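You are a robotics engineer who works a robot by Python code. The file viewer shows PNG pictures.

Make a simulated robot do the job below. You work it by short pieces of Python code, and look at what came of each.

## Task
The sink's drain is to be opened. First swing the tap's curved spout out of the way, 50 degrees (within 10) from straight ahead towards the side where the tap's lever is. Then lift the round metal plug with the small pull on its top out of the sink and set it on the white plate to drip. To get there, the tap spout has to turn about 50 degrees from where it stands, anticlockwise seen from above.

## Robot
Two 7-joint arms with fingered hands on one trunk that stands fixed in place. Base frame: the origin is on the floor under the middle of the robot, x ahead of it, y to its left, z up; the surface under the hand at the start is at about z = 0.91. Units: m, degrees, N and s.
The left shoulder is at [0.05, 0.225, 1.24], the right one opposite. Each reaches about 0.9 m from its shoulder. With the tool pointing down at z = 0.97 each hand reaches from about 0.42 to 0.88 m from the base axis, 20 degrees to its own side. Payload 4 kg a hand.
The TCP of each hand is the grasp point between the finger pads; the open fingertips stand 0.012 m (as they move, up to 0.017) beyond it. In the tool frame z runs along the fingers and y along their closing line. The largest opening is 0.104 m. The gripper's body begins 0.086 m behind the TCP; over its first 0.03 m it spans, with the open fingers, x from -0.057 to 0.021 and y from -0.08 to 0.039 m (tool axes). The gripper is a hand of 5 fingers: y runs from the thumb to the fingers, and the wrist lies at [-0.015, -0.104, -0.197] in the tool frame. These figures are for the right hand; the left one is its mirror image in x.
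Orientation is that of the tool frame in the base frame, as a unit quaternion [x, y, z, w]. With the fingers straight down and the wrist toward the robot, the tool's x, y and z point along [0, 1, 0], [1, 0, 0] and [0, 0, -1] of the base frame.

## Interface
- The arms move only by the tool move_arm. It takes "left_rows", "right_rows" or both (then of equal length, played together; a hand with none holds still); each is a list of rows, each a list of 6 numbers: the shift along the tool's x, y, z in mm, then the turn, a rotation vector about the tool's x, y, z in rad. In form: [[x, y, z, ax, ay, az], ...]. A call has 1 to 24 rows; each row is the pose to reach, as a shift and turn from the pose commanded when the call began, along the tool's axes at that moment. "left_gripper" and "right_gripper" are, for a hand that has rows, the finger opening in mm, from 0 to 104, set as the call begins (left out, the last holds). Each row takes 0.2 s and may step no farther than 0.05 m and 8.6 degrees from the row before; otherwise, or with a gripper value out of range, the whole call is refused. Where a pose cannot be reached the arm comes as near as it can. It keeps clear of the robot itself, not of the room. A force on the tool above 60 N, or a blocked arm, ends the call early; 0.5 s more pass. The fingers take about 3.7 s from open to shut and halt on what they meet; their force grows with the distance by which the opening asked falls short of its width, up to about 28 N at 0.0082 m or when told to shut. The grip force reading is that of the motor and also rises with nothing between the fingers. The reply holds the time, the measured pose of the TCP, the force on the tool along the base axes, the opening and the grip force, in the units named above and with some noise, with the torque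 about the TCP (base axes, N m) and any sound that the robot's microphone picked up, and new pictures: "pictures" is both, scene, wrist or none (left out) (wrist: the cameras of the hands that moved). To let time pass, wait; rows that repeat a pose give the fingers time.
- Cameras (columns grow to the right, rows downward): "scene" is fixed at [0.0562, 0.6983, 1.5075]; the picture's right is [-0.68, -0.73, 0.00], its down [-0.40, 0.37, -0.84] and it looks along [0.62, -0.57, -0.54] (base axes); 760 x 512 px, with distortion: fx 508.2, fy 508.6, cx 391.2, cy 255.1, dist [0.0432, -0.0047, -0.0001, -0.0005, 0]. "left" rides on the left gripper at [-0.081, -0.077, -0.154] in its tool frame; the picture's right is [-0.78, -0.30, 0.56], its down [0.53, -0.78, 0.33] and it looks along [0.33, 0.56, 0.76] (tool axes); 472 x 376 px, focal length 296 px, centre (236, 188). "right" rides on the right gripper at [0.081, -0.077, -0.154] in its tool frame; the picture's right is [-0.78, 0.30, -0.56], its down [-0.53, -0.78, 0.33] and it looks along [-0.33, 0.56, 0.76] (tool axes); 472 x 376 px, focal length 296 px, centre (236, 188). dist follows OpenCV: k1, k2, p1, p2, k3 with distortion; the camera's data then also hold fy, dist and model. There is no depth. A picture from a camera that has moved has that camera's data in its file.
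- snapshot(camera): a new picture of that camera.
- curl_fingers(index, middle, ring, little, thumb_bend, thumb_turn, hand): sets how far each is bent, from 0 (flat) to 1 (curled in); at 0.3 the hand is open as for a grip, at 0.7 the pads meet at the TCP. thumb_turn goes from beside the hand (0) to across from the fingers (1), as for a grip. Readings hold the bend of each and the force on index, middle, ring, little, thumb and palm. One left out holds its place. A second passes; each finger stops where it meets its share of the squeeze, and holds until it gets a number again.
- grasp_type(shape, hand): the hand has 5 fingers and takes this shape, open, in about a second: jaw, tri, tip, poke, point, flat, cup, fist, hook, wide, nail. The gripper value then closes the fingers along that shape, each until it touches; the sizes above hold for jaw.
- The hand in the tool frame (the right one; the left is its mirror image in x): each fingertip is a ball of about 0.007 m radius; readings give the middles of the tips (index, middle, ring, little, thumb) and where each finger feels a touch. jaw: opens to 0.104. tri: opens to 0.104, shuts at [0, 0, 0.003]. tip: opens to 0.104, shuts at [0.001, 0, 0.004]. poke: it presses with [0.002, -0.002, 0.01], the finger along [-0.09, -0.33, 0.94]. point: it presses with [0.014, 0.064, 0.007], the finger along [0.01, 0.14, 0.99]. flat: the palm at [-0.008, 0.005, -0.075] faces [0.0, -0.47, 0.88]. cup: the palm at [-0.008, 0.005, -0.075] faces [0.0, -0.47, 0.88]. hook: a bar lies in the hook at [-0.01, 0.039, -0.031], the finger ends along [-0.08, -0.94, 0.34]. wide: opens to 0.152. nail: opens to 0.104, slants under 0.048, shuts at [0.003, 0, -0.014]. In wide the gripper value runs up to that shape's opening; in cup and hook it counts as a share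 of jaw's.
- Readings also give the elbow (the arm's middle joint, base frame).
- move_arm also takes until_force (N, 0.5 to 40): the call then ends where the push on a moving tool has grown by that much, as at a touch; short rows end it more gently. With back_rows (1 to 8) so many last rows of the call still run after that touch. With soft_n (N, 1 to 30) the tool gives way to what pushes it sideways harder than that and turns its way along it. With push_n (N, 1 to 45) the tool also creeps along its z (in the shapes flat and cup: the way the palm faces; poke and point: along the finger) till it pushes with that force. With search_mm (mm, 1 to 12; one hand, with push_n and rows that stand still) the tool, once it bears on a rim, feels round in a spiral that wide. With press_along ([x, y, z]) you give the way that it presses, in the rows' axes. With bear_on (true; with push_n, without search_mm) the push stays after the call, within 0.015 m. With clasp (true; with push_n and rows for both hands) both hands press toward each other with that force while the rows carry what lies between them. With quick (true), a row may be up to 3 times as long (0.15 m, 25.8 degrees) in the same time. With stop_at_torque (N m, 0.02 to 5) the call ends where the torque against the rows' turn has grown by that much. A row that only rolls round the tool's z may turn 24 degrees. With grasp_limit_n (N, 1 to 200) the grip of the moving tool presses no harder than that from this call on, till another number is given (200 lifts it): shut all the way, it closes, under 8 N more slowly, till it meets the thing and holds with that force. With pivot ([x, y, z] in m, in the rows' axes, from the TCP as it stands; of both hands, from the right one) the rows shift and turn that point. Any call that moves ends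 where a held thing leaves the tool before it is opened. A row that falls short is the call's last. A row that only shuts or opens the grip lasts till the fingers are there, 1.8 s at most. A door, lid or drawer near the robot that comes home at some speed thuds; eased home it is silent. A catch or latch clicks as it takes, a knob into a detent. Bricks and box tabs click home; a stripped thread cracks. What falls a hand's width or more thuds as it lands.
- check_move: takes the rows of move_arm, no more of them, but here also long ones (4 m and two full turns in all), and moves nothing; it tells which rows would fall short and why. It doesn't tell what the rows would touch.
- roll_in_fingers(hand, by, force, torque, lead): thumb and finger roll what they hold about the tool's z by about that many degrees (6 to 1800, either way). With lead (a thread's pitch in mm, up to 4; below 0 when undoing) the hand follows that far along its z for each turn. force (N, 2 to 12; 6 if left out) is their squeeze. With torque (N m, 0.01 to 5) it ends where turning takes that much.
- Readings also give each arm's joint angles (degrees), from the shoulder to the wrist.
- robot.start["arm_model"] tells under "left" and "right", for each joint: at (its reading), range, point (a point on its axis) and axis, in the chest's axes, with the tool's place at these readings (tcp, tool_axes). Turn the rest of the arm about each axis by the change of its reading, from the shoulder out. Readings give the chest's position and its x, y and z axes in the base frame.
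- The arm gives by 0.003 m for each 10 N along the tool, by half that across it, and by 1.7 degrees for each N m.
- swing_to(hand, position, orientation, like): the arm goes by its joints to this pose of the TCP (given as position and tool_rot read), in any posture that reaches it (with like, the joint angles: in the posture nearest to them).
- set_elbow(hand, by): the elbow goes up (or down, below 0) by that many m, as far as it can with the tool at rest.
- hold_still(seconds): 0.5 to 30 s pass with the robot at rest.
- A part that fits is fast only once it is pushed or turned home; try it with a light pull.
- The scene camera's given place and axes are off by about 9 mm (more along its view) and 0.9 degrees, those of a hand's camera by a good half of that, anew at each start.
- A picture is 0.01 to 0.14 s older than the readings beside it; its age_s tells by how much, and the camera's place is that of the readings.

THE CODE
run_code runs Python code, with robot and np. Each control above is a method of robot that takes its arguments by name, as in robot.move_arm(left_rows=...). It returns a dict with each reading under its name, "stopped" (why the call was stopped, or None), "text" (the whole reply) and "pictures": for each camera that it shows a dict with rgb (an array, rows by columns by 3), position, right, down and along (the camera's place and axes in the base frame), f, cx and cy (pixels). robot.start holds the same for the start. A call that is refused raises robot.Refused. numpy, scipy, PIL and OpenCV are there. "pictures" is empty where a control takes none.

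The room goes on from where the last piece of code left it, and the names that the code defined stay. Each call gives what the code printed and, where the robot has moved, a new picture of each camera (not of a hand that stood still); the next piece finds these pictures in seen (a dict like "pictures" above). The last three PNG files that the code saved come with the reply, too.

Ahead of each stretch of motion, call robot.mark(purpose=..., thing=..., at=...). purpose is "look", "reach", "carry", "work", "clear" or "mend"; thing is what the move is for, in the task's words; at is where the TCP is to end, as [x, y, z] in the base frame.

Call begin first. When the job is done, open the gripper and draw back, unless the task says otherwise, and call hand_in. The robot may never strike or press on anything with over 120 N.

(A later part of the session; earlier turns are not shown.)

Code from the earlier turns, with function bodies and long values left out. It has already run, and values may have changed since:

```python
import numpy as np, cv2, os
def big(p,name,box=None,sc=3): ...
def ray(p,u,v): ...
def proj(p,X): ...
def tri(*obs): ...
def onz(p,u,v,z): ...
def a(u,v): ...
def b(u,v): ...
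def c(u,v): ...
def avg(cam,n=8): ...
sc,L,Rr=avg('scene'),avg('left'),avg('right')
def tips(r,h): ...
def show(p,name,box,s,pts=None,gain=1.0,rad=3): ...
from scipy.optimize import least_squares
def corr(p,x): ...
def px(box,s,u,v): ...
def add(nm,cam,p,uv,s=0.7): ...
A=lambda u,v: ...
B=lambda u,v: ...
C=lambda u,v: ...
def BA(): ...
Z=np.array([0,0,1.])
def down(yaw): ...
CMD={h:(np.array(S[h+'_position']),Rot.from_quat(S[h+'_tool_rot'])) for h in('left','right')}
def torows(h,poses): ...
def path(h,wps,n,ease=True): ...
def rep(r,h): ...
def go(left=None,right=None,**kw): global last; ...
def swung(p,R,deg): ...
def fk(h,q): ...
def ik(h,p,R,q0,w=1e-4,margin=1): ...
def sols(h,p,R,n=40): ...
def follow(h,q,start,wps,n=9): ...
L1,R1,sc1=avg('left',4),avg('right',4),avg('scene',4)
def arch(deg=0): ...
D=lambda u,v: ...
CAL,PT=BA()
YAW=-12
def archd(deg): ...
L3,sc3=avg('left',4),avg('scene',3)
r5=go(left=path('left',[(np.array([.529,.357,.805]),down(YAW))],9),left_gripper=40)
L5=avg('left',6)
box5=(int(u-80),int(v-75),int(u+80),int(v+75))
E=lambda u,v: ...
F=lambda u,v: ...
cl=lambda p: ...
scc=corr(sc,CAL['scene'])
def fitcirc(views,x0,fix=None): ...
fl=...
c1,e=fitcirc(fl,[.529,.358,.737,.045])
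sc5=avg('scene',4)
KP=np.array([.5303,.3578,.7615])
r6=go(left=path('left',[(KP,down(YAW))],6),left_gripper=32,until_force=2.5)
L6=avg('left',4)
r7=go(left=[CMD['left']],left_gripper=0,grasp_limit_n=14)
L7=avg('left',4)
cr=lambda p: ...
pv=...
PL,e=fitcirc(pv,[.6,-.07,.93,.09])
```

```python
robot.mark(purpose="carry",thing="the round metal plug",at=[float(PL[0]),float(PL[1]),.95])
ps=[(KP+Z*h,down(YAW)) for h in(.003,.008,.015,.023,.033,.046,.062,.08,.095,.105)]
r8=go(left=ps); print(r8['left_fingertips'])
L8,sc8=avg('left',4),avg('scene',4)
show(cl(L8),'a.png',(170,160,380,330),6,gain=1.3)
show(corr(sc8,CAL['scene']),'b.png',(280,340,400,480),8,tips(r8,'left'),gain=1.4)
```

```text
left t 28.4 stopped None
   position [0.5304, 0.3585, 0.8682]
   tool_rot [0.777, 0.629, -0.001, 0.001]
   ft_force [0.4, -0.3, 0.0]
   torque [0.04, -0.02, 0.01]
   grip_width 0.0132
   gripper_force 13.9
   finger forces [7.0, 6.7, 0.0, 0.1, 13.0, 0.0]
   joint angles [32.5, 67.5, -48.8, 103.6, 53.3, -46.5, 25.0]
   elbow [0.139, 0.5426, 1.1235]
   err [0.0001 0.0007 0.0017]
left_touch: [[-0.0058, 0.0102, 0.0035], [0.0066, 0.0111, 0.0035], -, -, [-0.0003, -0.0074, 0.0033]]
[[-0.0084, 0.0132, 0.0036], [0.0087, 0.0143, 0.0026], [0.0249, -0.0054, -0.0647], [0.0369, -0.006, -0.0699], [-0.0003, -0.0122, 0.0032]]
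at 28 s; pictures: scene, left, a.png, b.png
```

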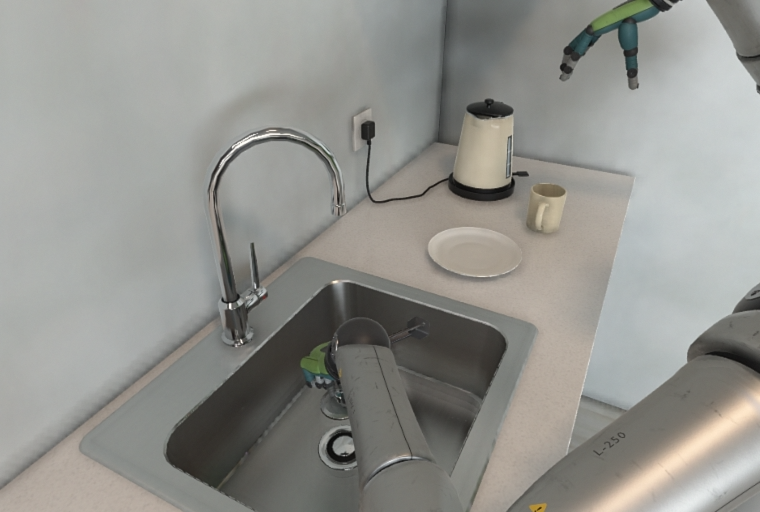

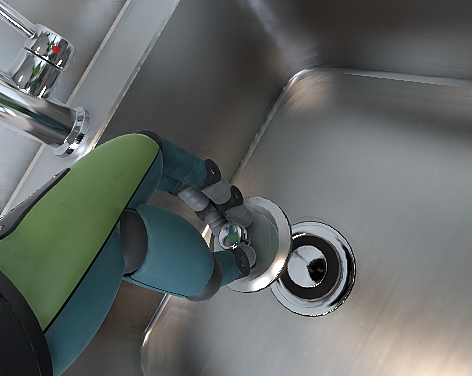

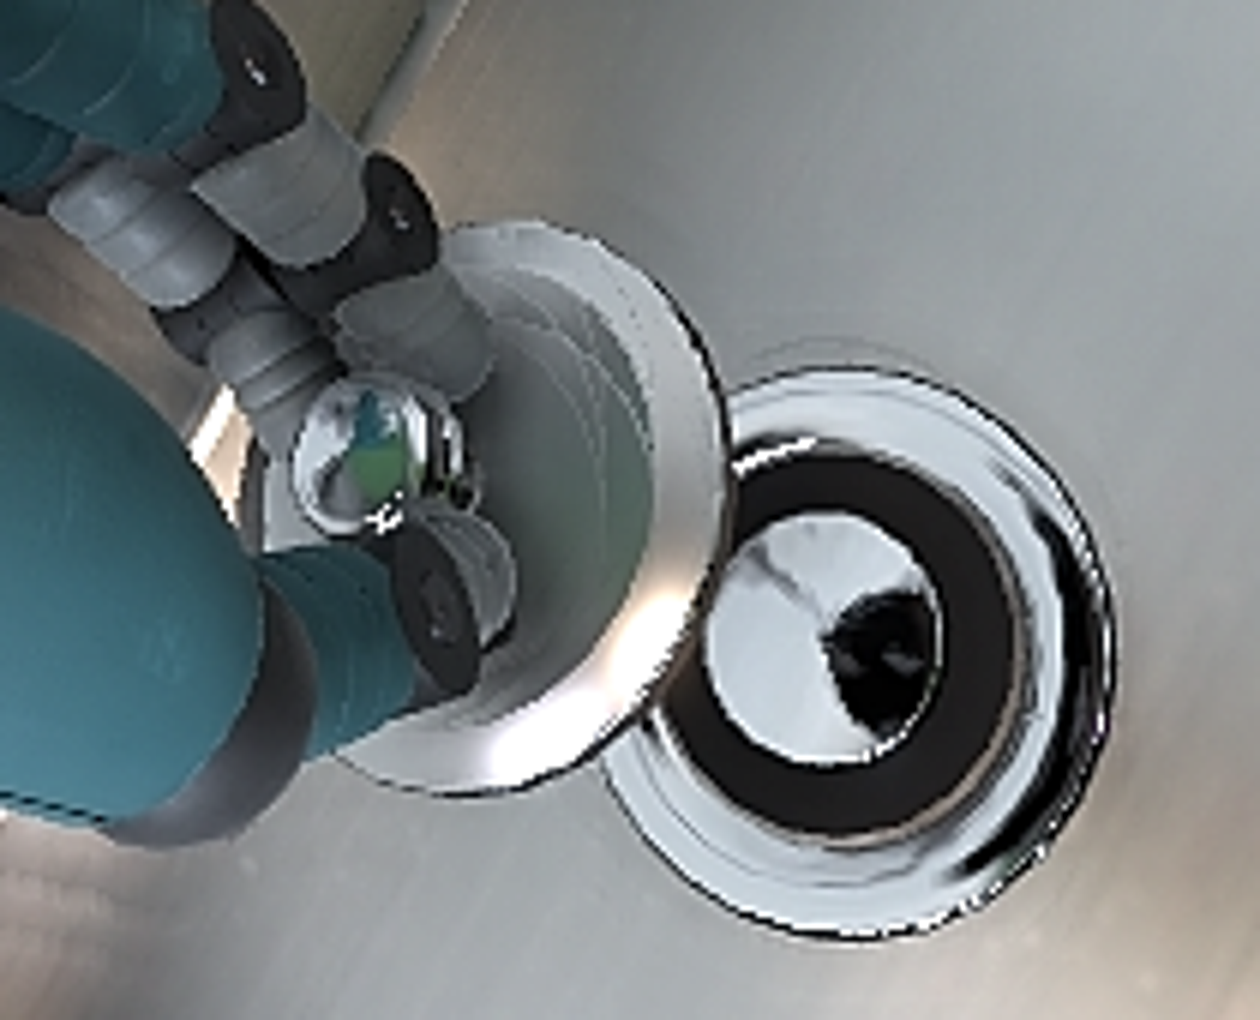

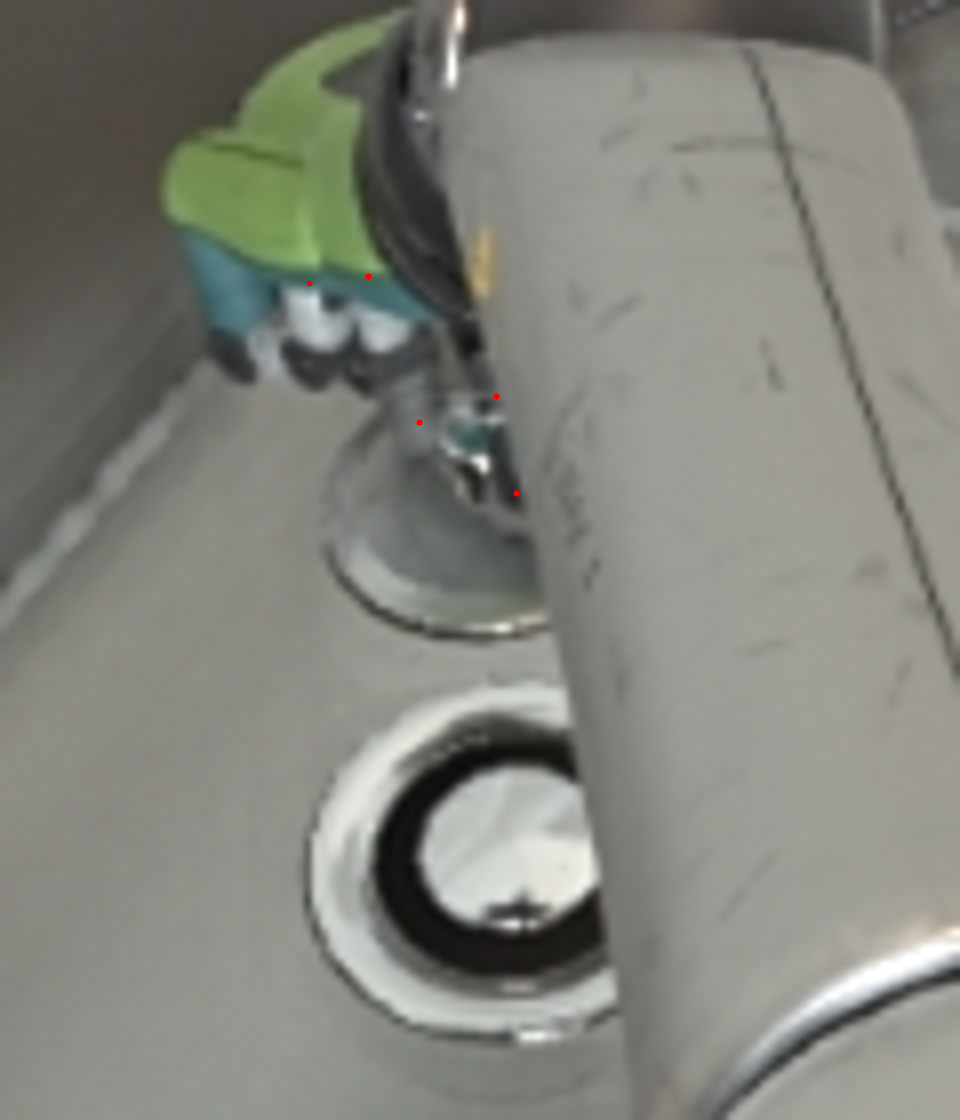

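```python
PP=np.array([PL[0]-.001,PL[1]+.001,.972])
ps=path('left',[(np.array([.525,.31,.955]),down(-14)),(np.array([.53,.19,.995]),down(-20)),(np.array([.59,-.01,.995]),down(-31)),(PP,down(-34))],16)
ck=robot.check_move(left_rows=torows('left',ps+[(PP-Z*.04,down(-34))]))['text']; print(ck)
if ck.startswith('every'):
    robot.mark(purpose="carry",thing="the round metal plug",at=[float(PP[0]),float(PP[1]),.942])
    r9=go(left=ps)
    L9,sc9,R9=avg('left',4),avg('scene',4),avg('right',4)
    show(cl(L9),'a.png',(120,100,420,376),4,[[PL[0],PL[1],.917]],gain=1.1)
    show(corr(sc9,CAL['scene']),'b.png',(415,180,535,290),9,[[PL[0],PL[1],.917]],gain=1.1)
    show(cr(R9),'c.png',(0,90,180,250),6,[[PL[0],PL[1],.917]],gain=1.2)
```

```text
left max step 0.0431 2.1
every row is in reach
left fingertips at the last pose, as now bent (base frame): [[0.618, -0.086, 0.928], [0.629, -0.072, 0.929], [0.622, -0.048, 0.997], [0.628, -0.037, 1.002], [0.601, -0.064, 0.929]]
left t 32.1 stopped None
   position [0.6129, -0.0704, 0.9721]
   tool_rot [0.884, 0.468, -0.001, 0.0]
   ft_force [0.3, 0.4, -0.1]
   torque [0.02, 0.01, 0.01]
   grip_width 0.0132
   gripper_force 14.3
   finger forces [6.9, 6.5, 0.0, 0.0, 13.1, 0.1]
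   joint angles [62.9, 10.5, -62.5, 82.0, 43.2, -72.4, 26.7]
   elbow [0.3617, 0.2715, 1.0911]
   err [0.001  0.0012 0.0001]
left_touch: [[-0.0057, 0.0095, 0.0025], [0.0069, 0.0111, 0.0034], -, -, [0.0001, -0.007, 0.0028]]
at 32 s; pictures: scene, left, a.png, b.png, c.png
```

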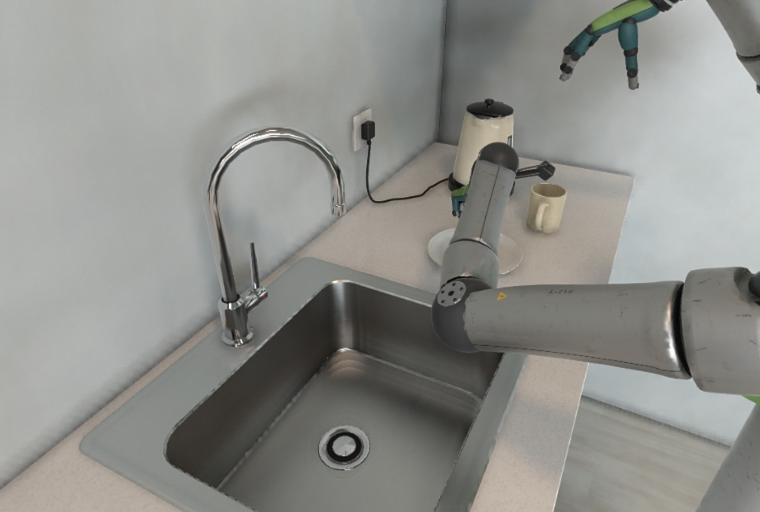

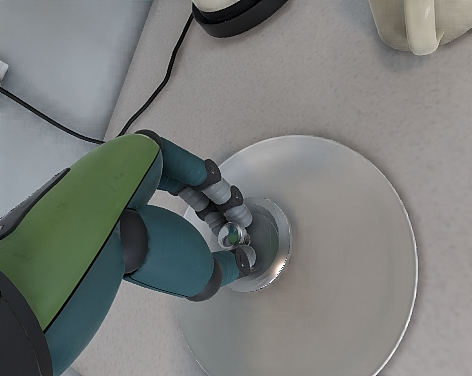

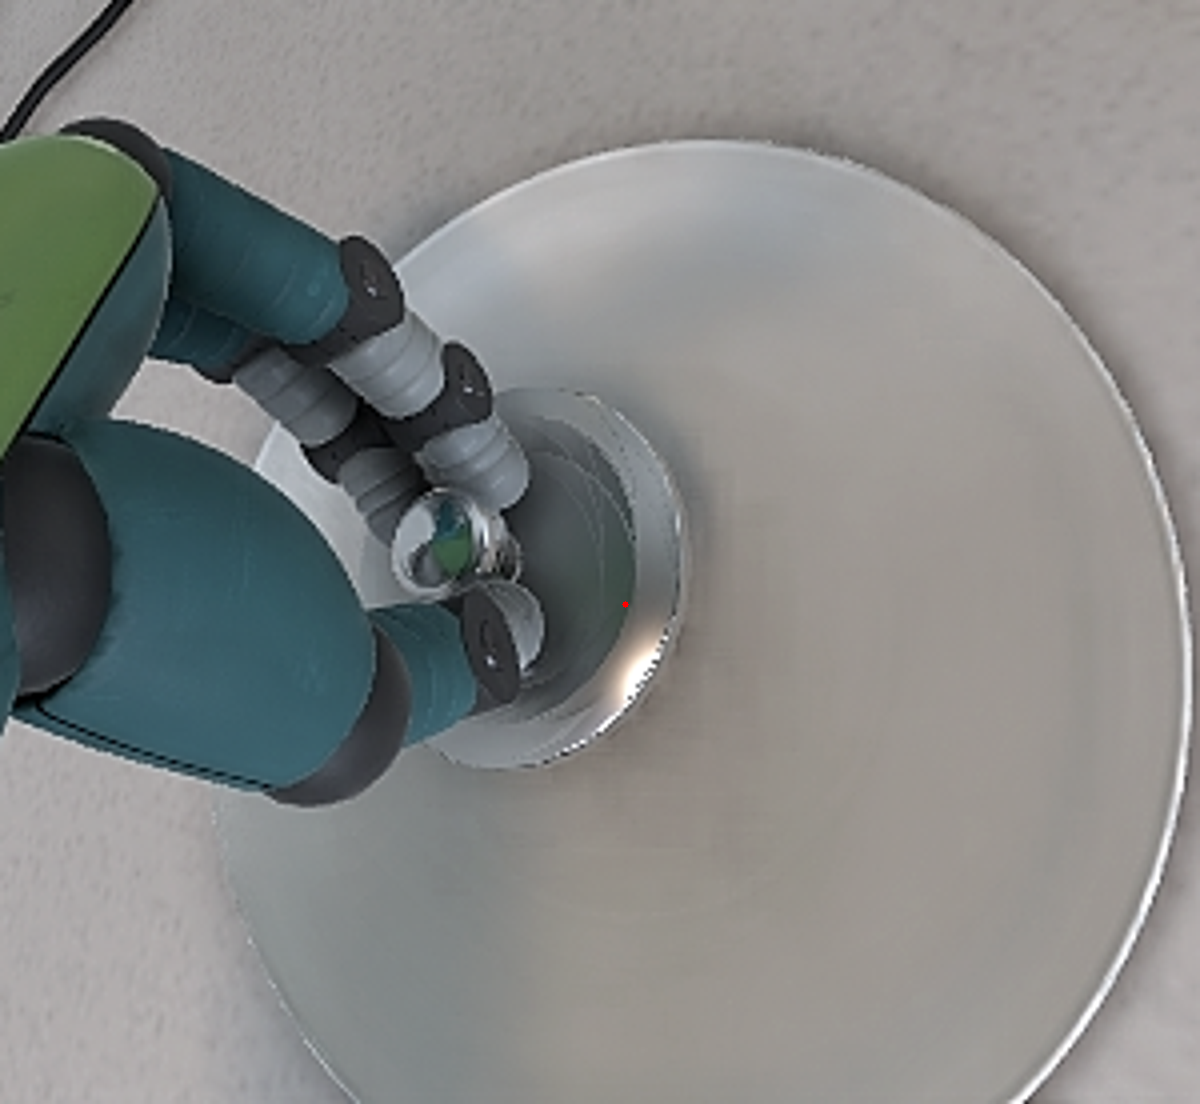

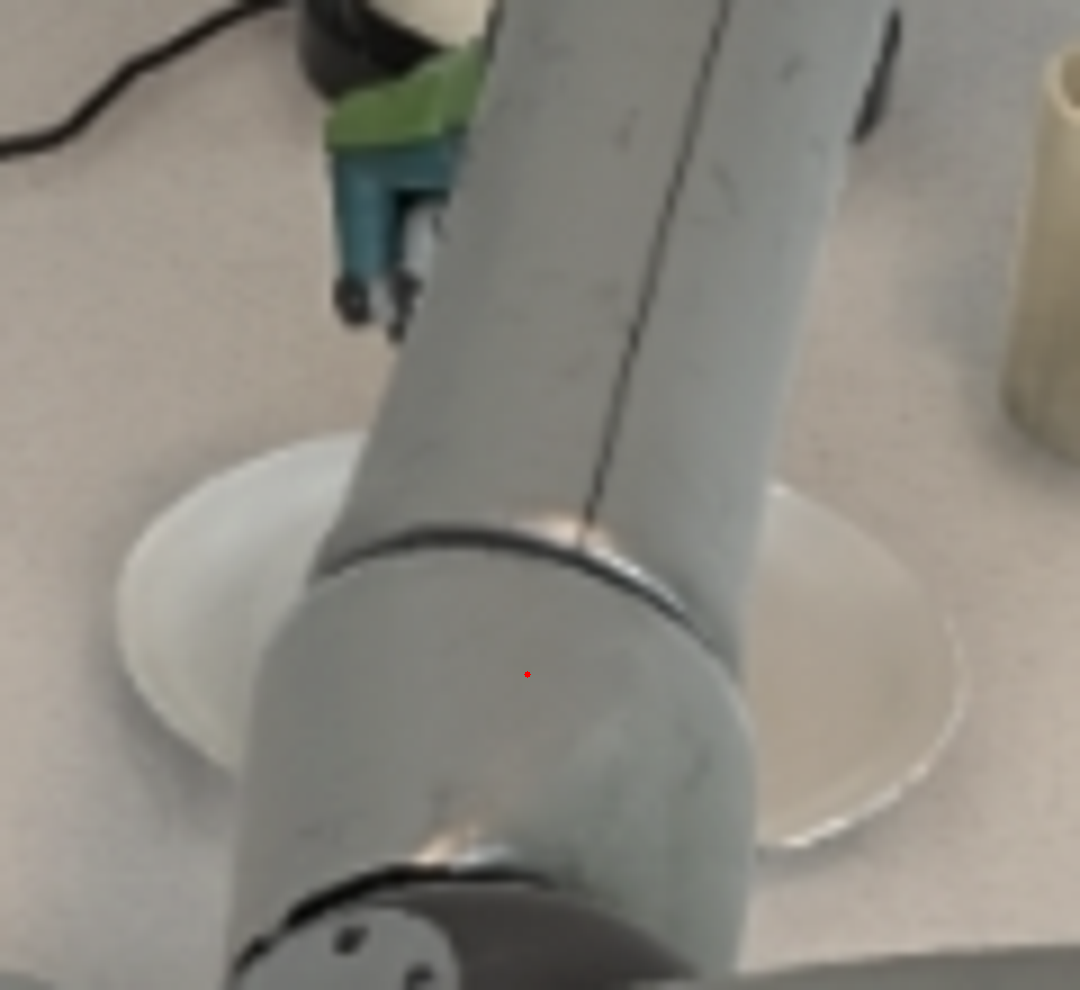

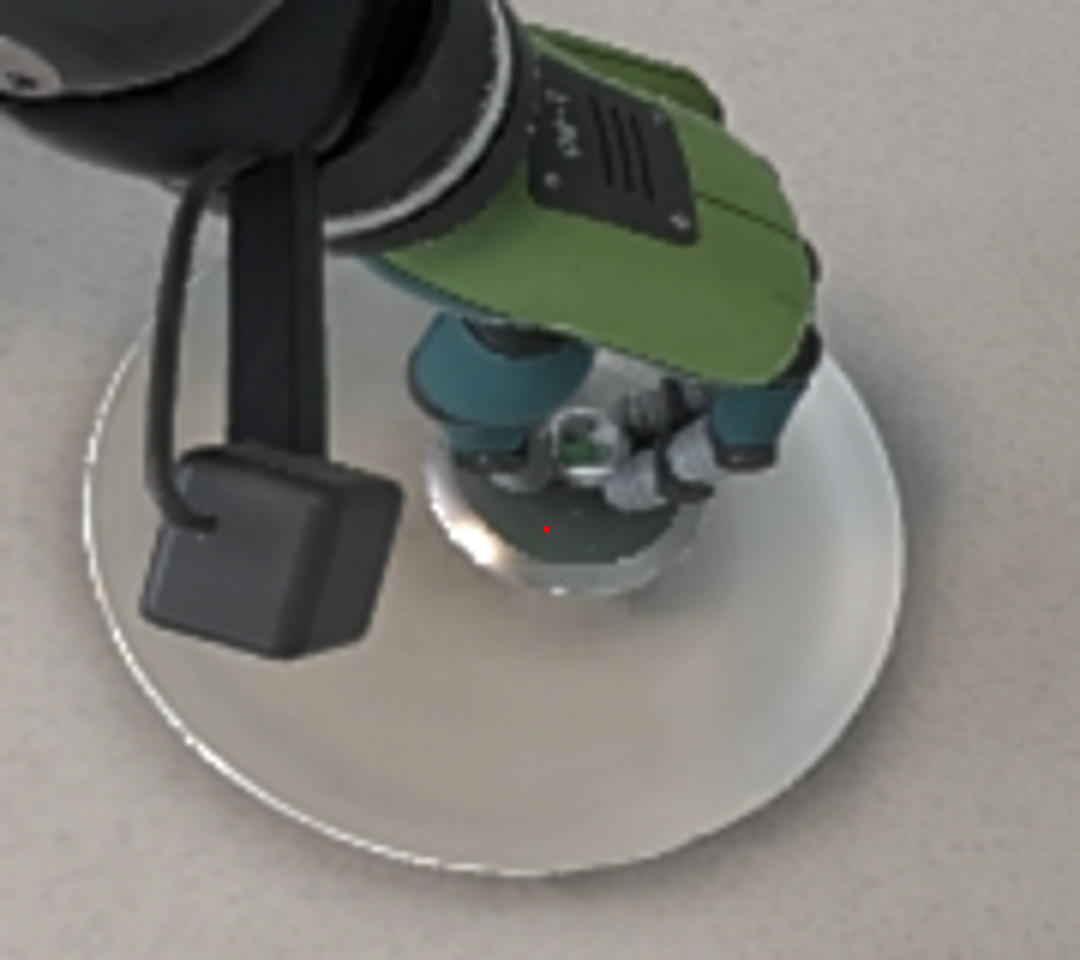

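```python
robot.mark(purpose="carry",thing="the round metal plug",at=[float(PP[0]),float(PP[1]),.94])
hs=[.005,.010,.015,.019,.022,.025,.028,.031,.034,.037,.040,.043,.046]
r10=go(left=[(PP-Z*h,down(-34)) for h in hs],until_force=2.0)
L10=avg('left',4)
show(cl(L10),'a.png',(170,160,380,330),6,gain=1.1)
```

```text
left t 34.8 stopped stopped in row 11 (left hand): the force on the tool changed by as much as was asked; the commanded pose now lies on the row's line, as far along as the tool got
   position [0.6128, -0.0711, 0.937]
   tool_rot [0.884, 0.468, -0.002, 0.0]
   ft_force [0.0, 0.9, 0.7]
   torque [0.02, 0.01, 0.0]
   grip_width 0.0118
   gripper_force 14.0
   finger forces [7.0, 7.7, 0.0, 0.0, 13.7, 0.0]
   joint angles [59.9, 10.5, -63.7, 80.6, 40.9, -69.0, 26.5]
   elbow [0.3566, 0.2714, 1.0712]
   err [0.0009 0.0005 0.011 ]
left_touch: [[-0.0061, 0.0097, 0.0028], [0.0061, 0.0107, 0.0026], -, -, [0.0004, -0.0077, 0.0031]]
at 35 s; pictures: scene, left, a.png
```

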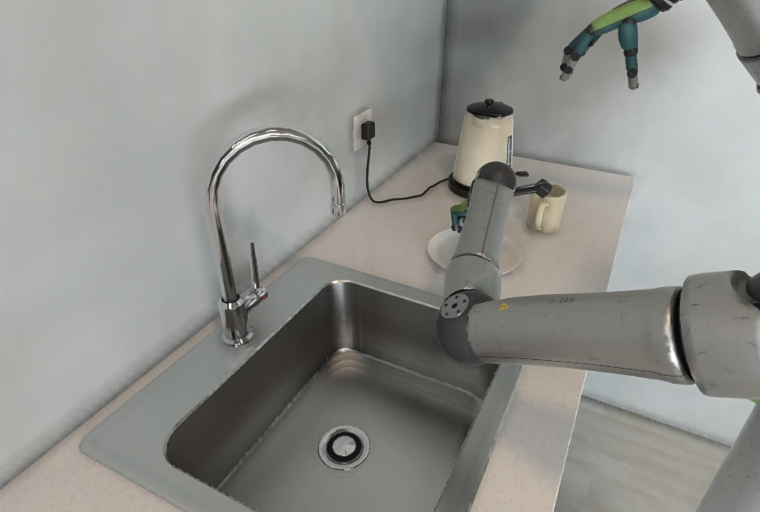

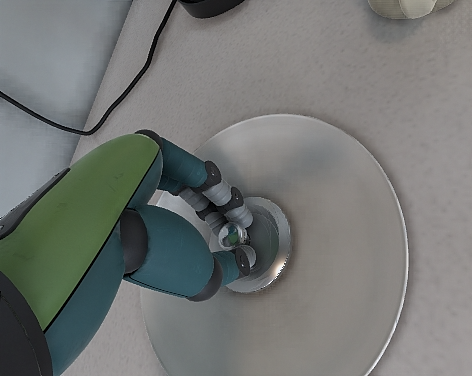

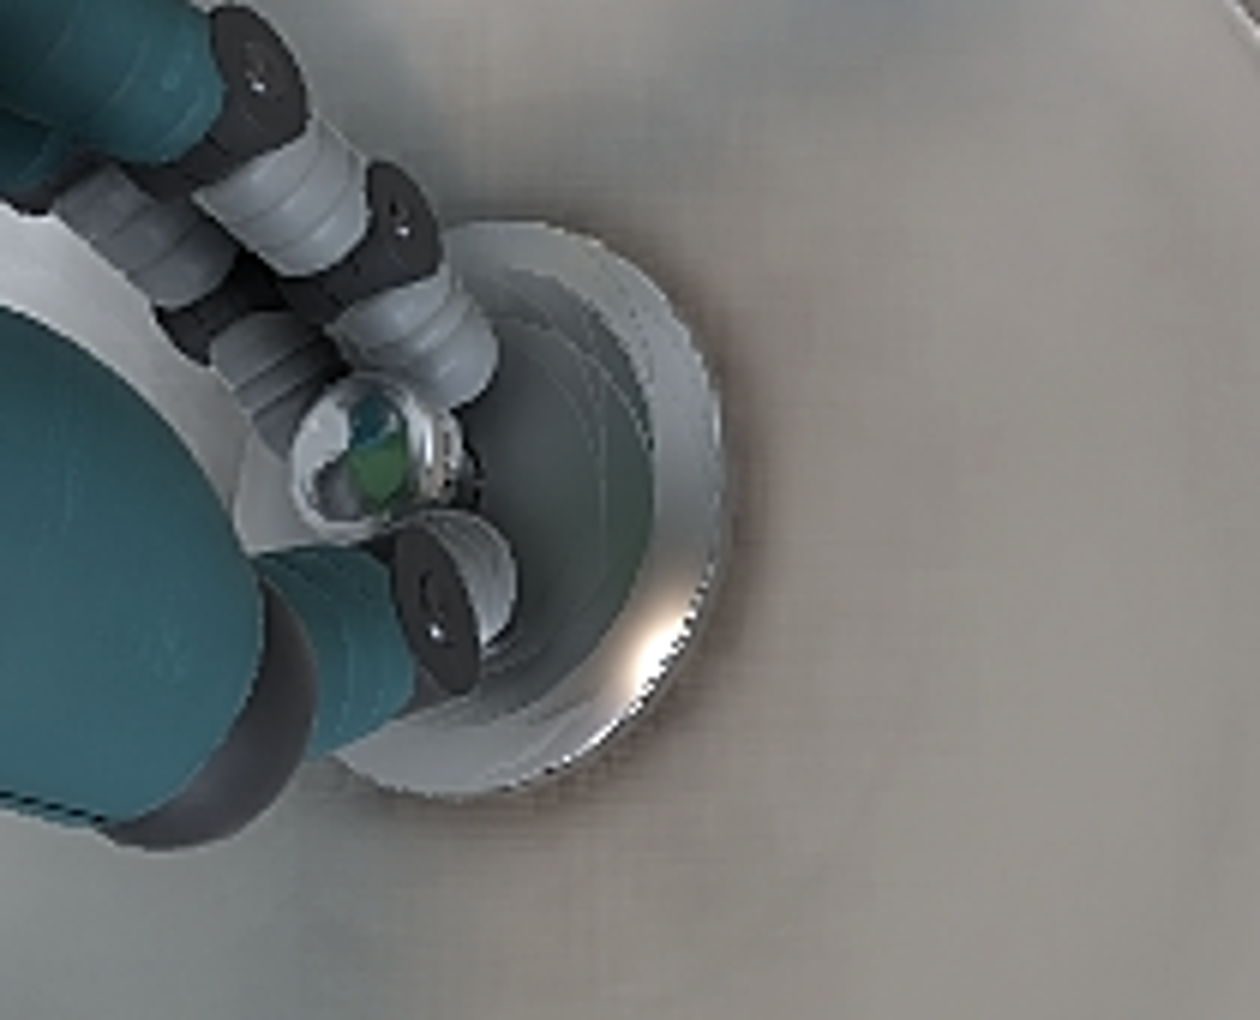

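```python
p0,R0=CMD['left']; END=np.array([.51,.06,1.07])
robot.mark(purpose="clear",thing="the round metal plug",at=END.tolist())
ps=[CMD['left']]*4+path('left',[(p0+Z*.045,R0),(END,down(-28))],9)
r11=go(left=ps,left_gripper=70)
L11,sc11,R11=avg('left',3),avg('scene',4),avg('right',4)
show(cr(R11),'a.png',(0,60,300,320),4,gain=1.2)
show(corr(sc11,CAL['scene']),'b.png',(180,100,400,360),5,arch(50))
show(corr(sc11,CAL['scene']),'c.png',(400,80,600,300),5)
```

```text
left max step 0.0437 1.1
left t 39.0 stopped None
   position [0.5055, 0.0577, 1.0705]
   tool_rot [0.857, 0.515, 0.002, 0.001]
   ft_force [0.8, -0.7, -0.5]
   torque [-0.03, -0.01, 0.01]
   grip_width 0.0725
   gripper_force 0.0
   finger forces [0.1, 0.0, 0.0, 0.0, 0.0, 0.0]
   joint angles [62.1, 31.2, -52.1, 117.9, 50.8, -92.5, 39.5]
   elbow [0.3287, 0.3949, 1.1074]
   err [-0.0045 -0.0023  0.0005]
at 39 s; pictures: scene, left, a.png, b.png, c.png
```

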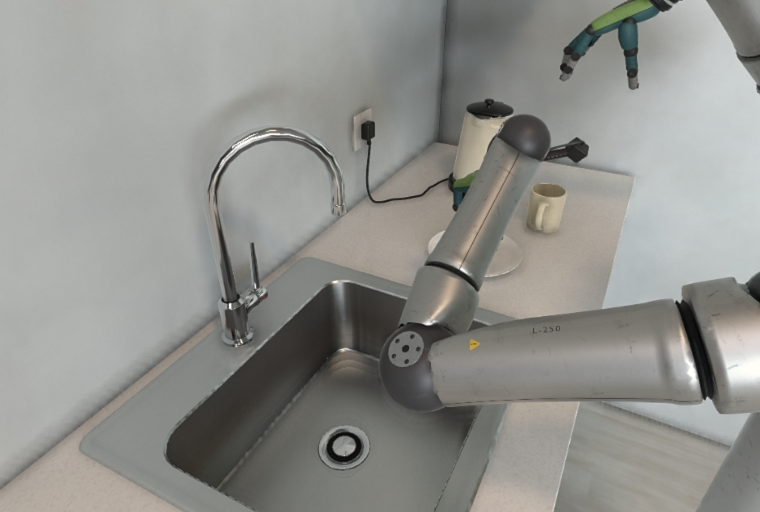

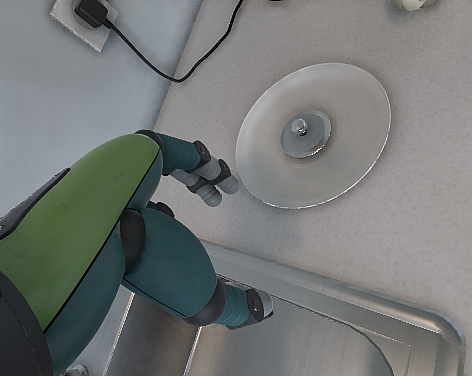

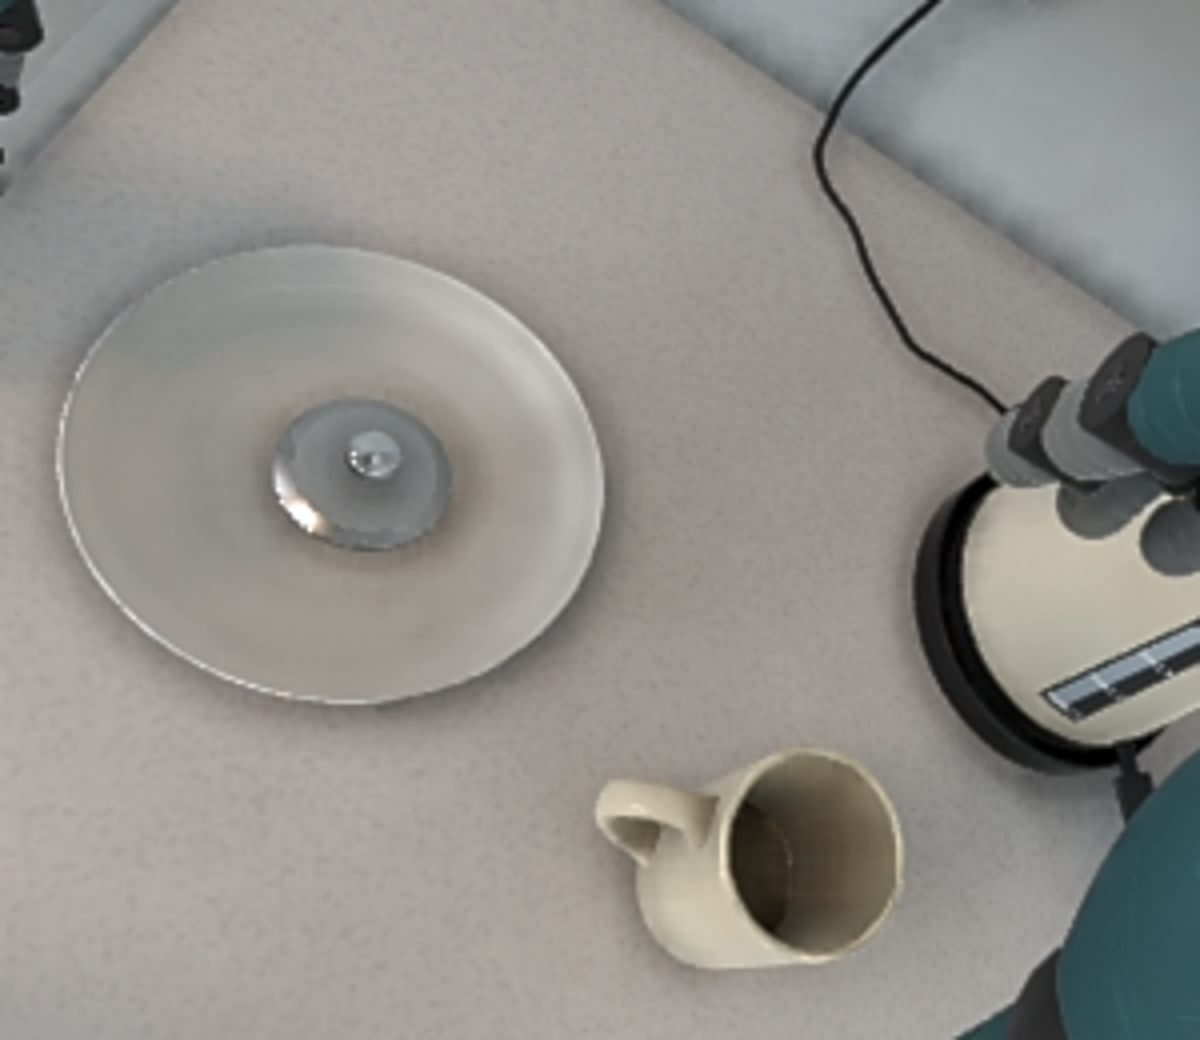

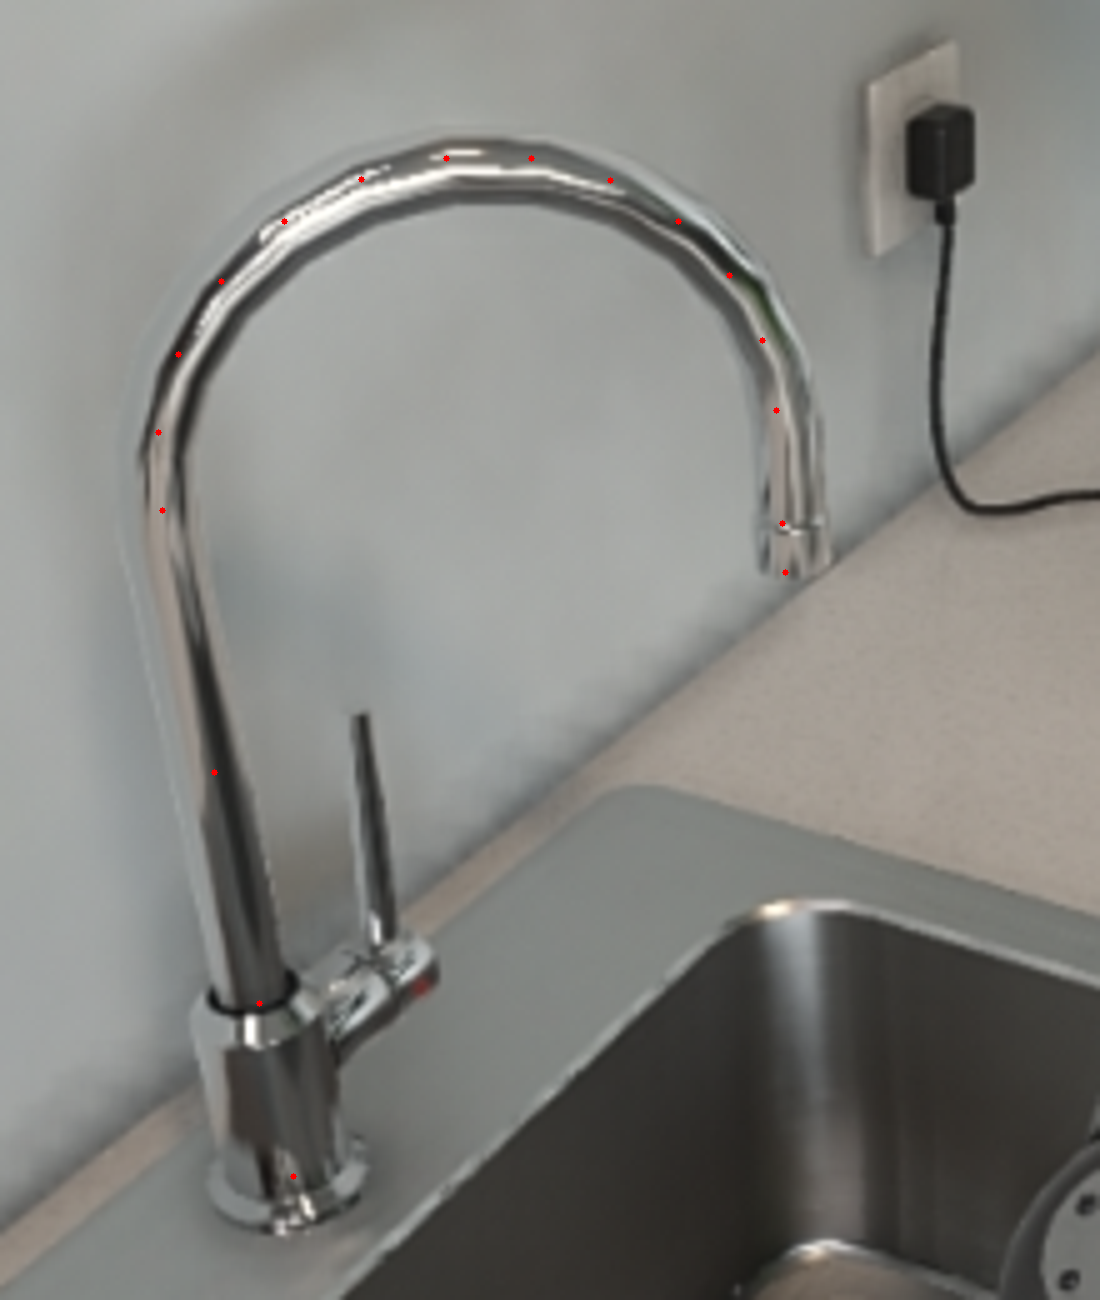

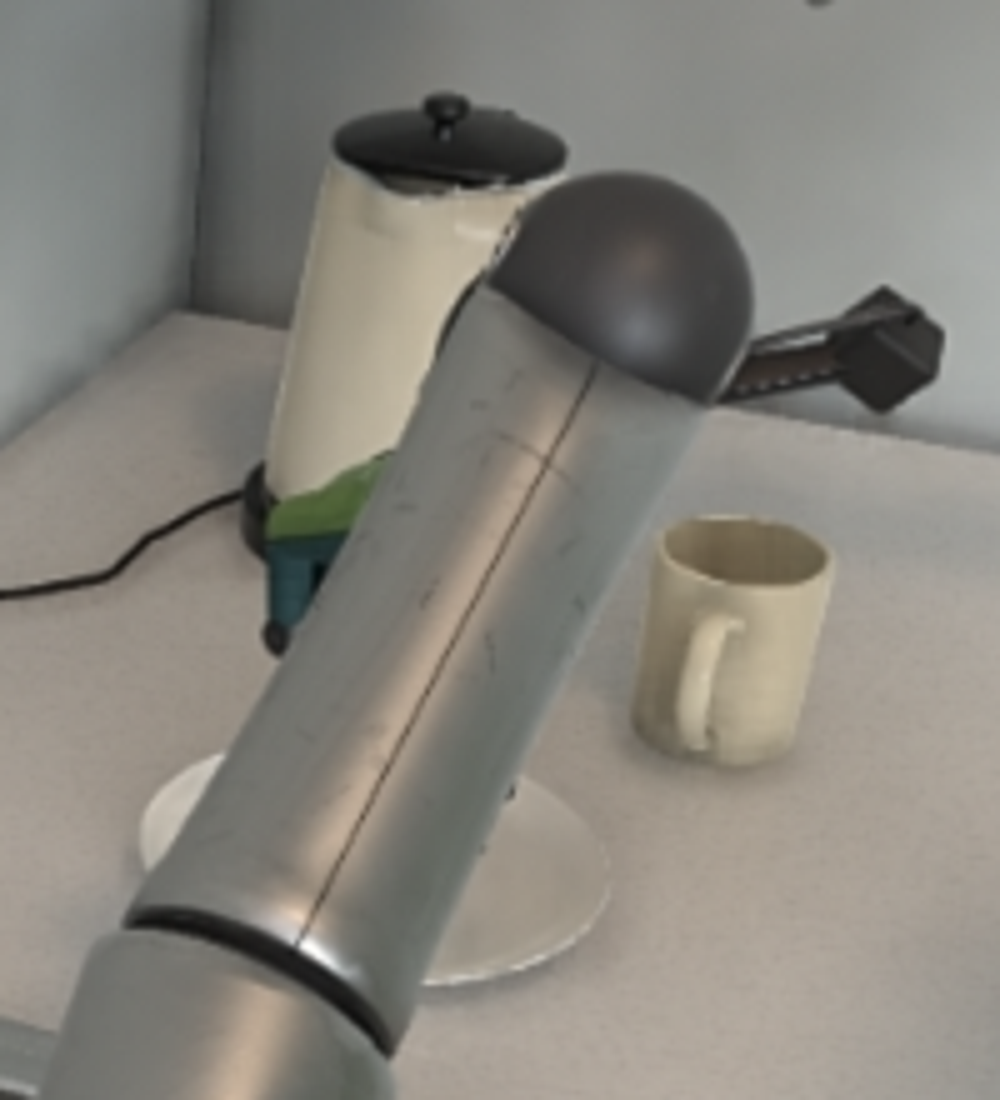

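Request:
hand_in()

```text
Handed in.
```

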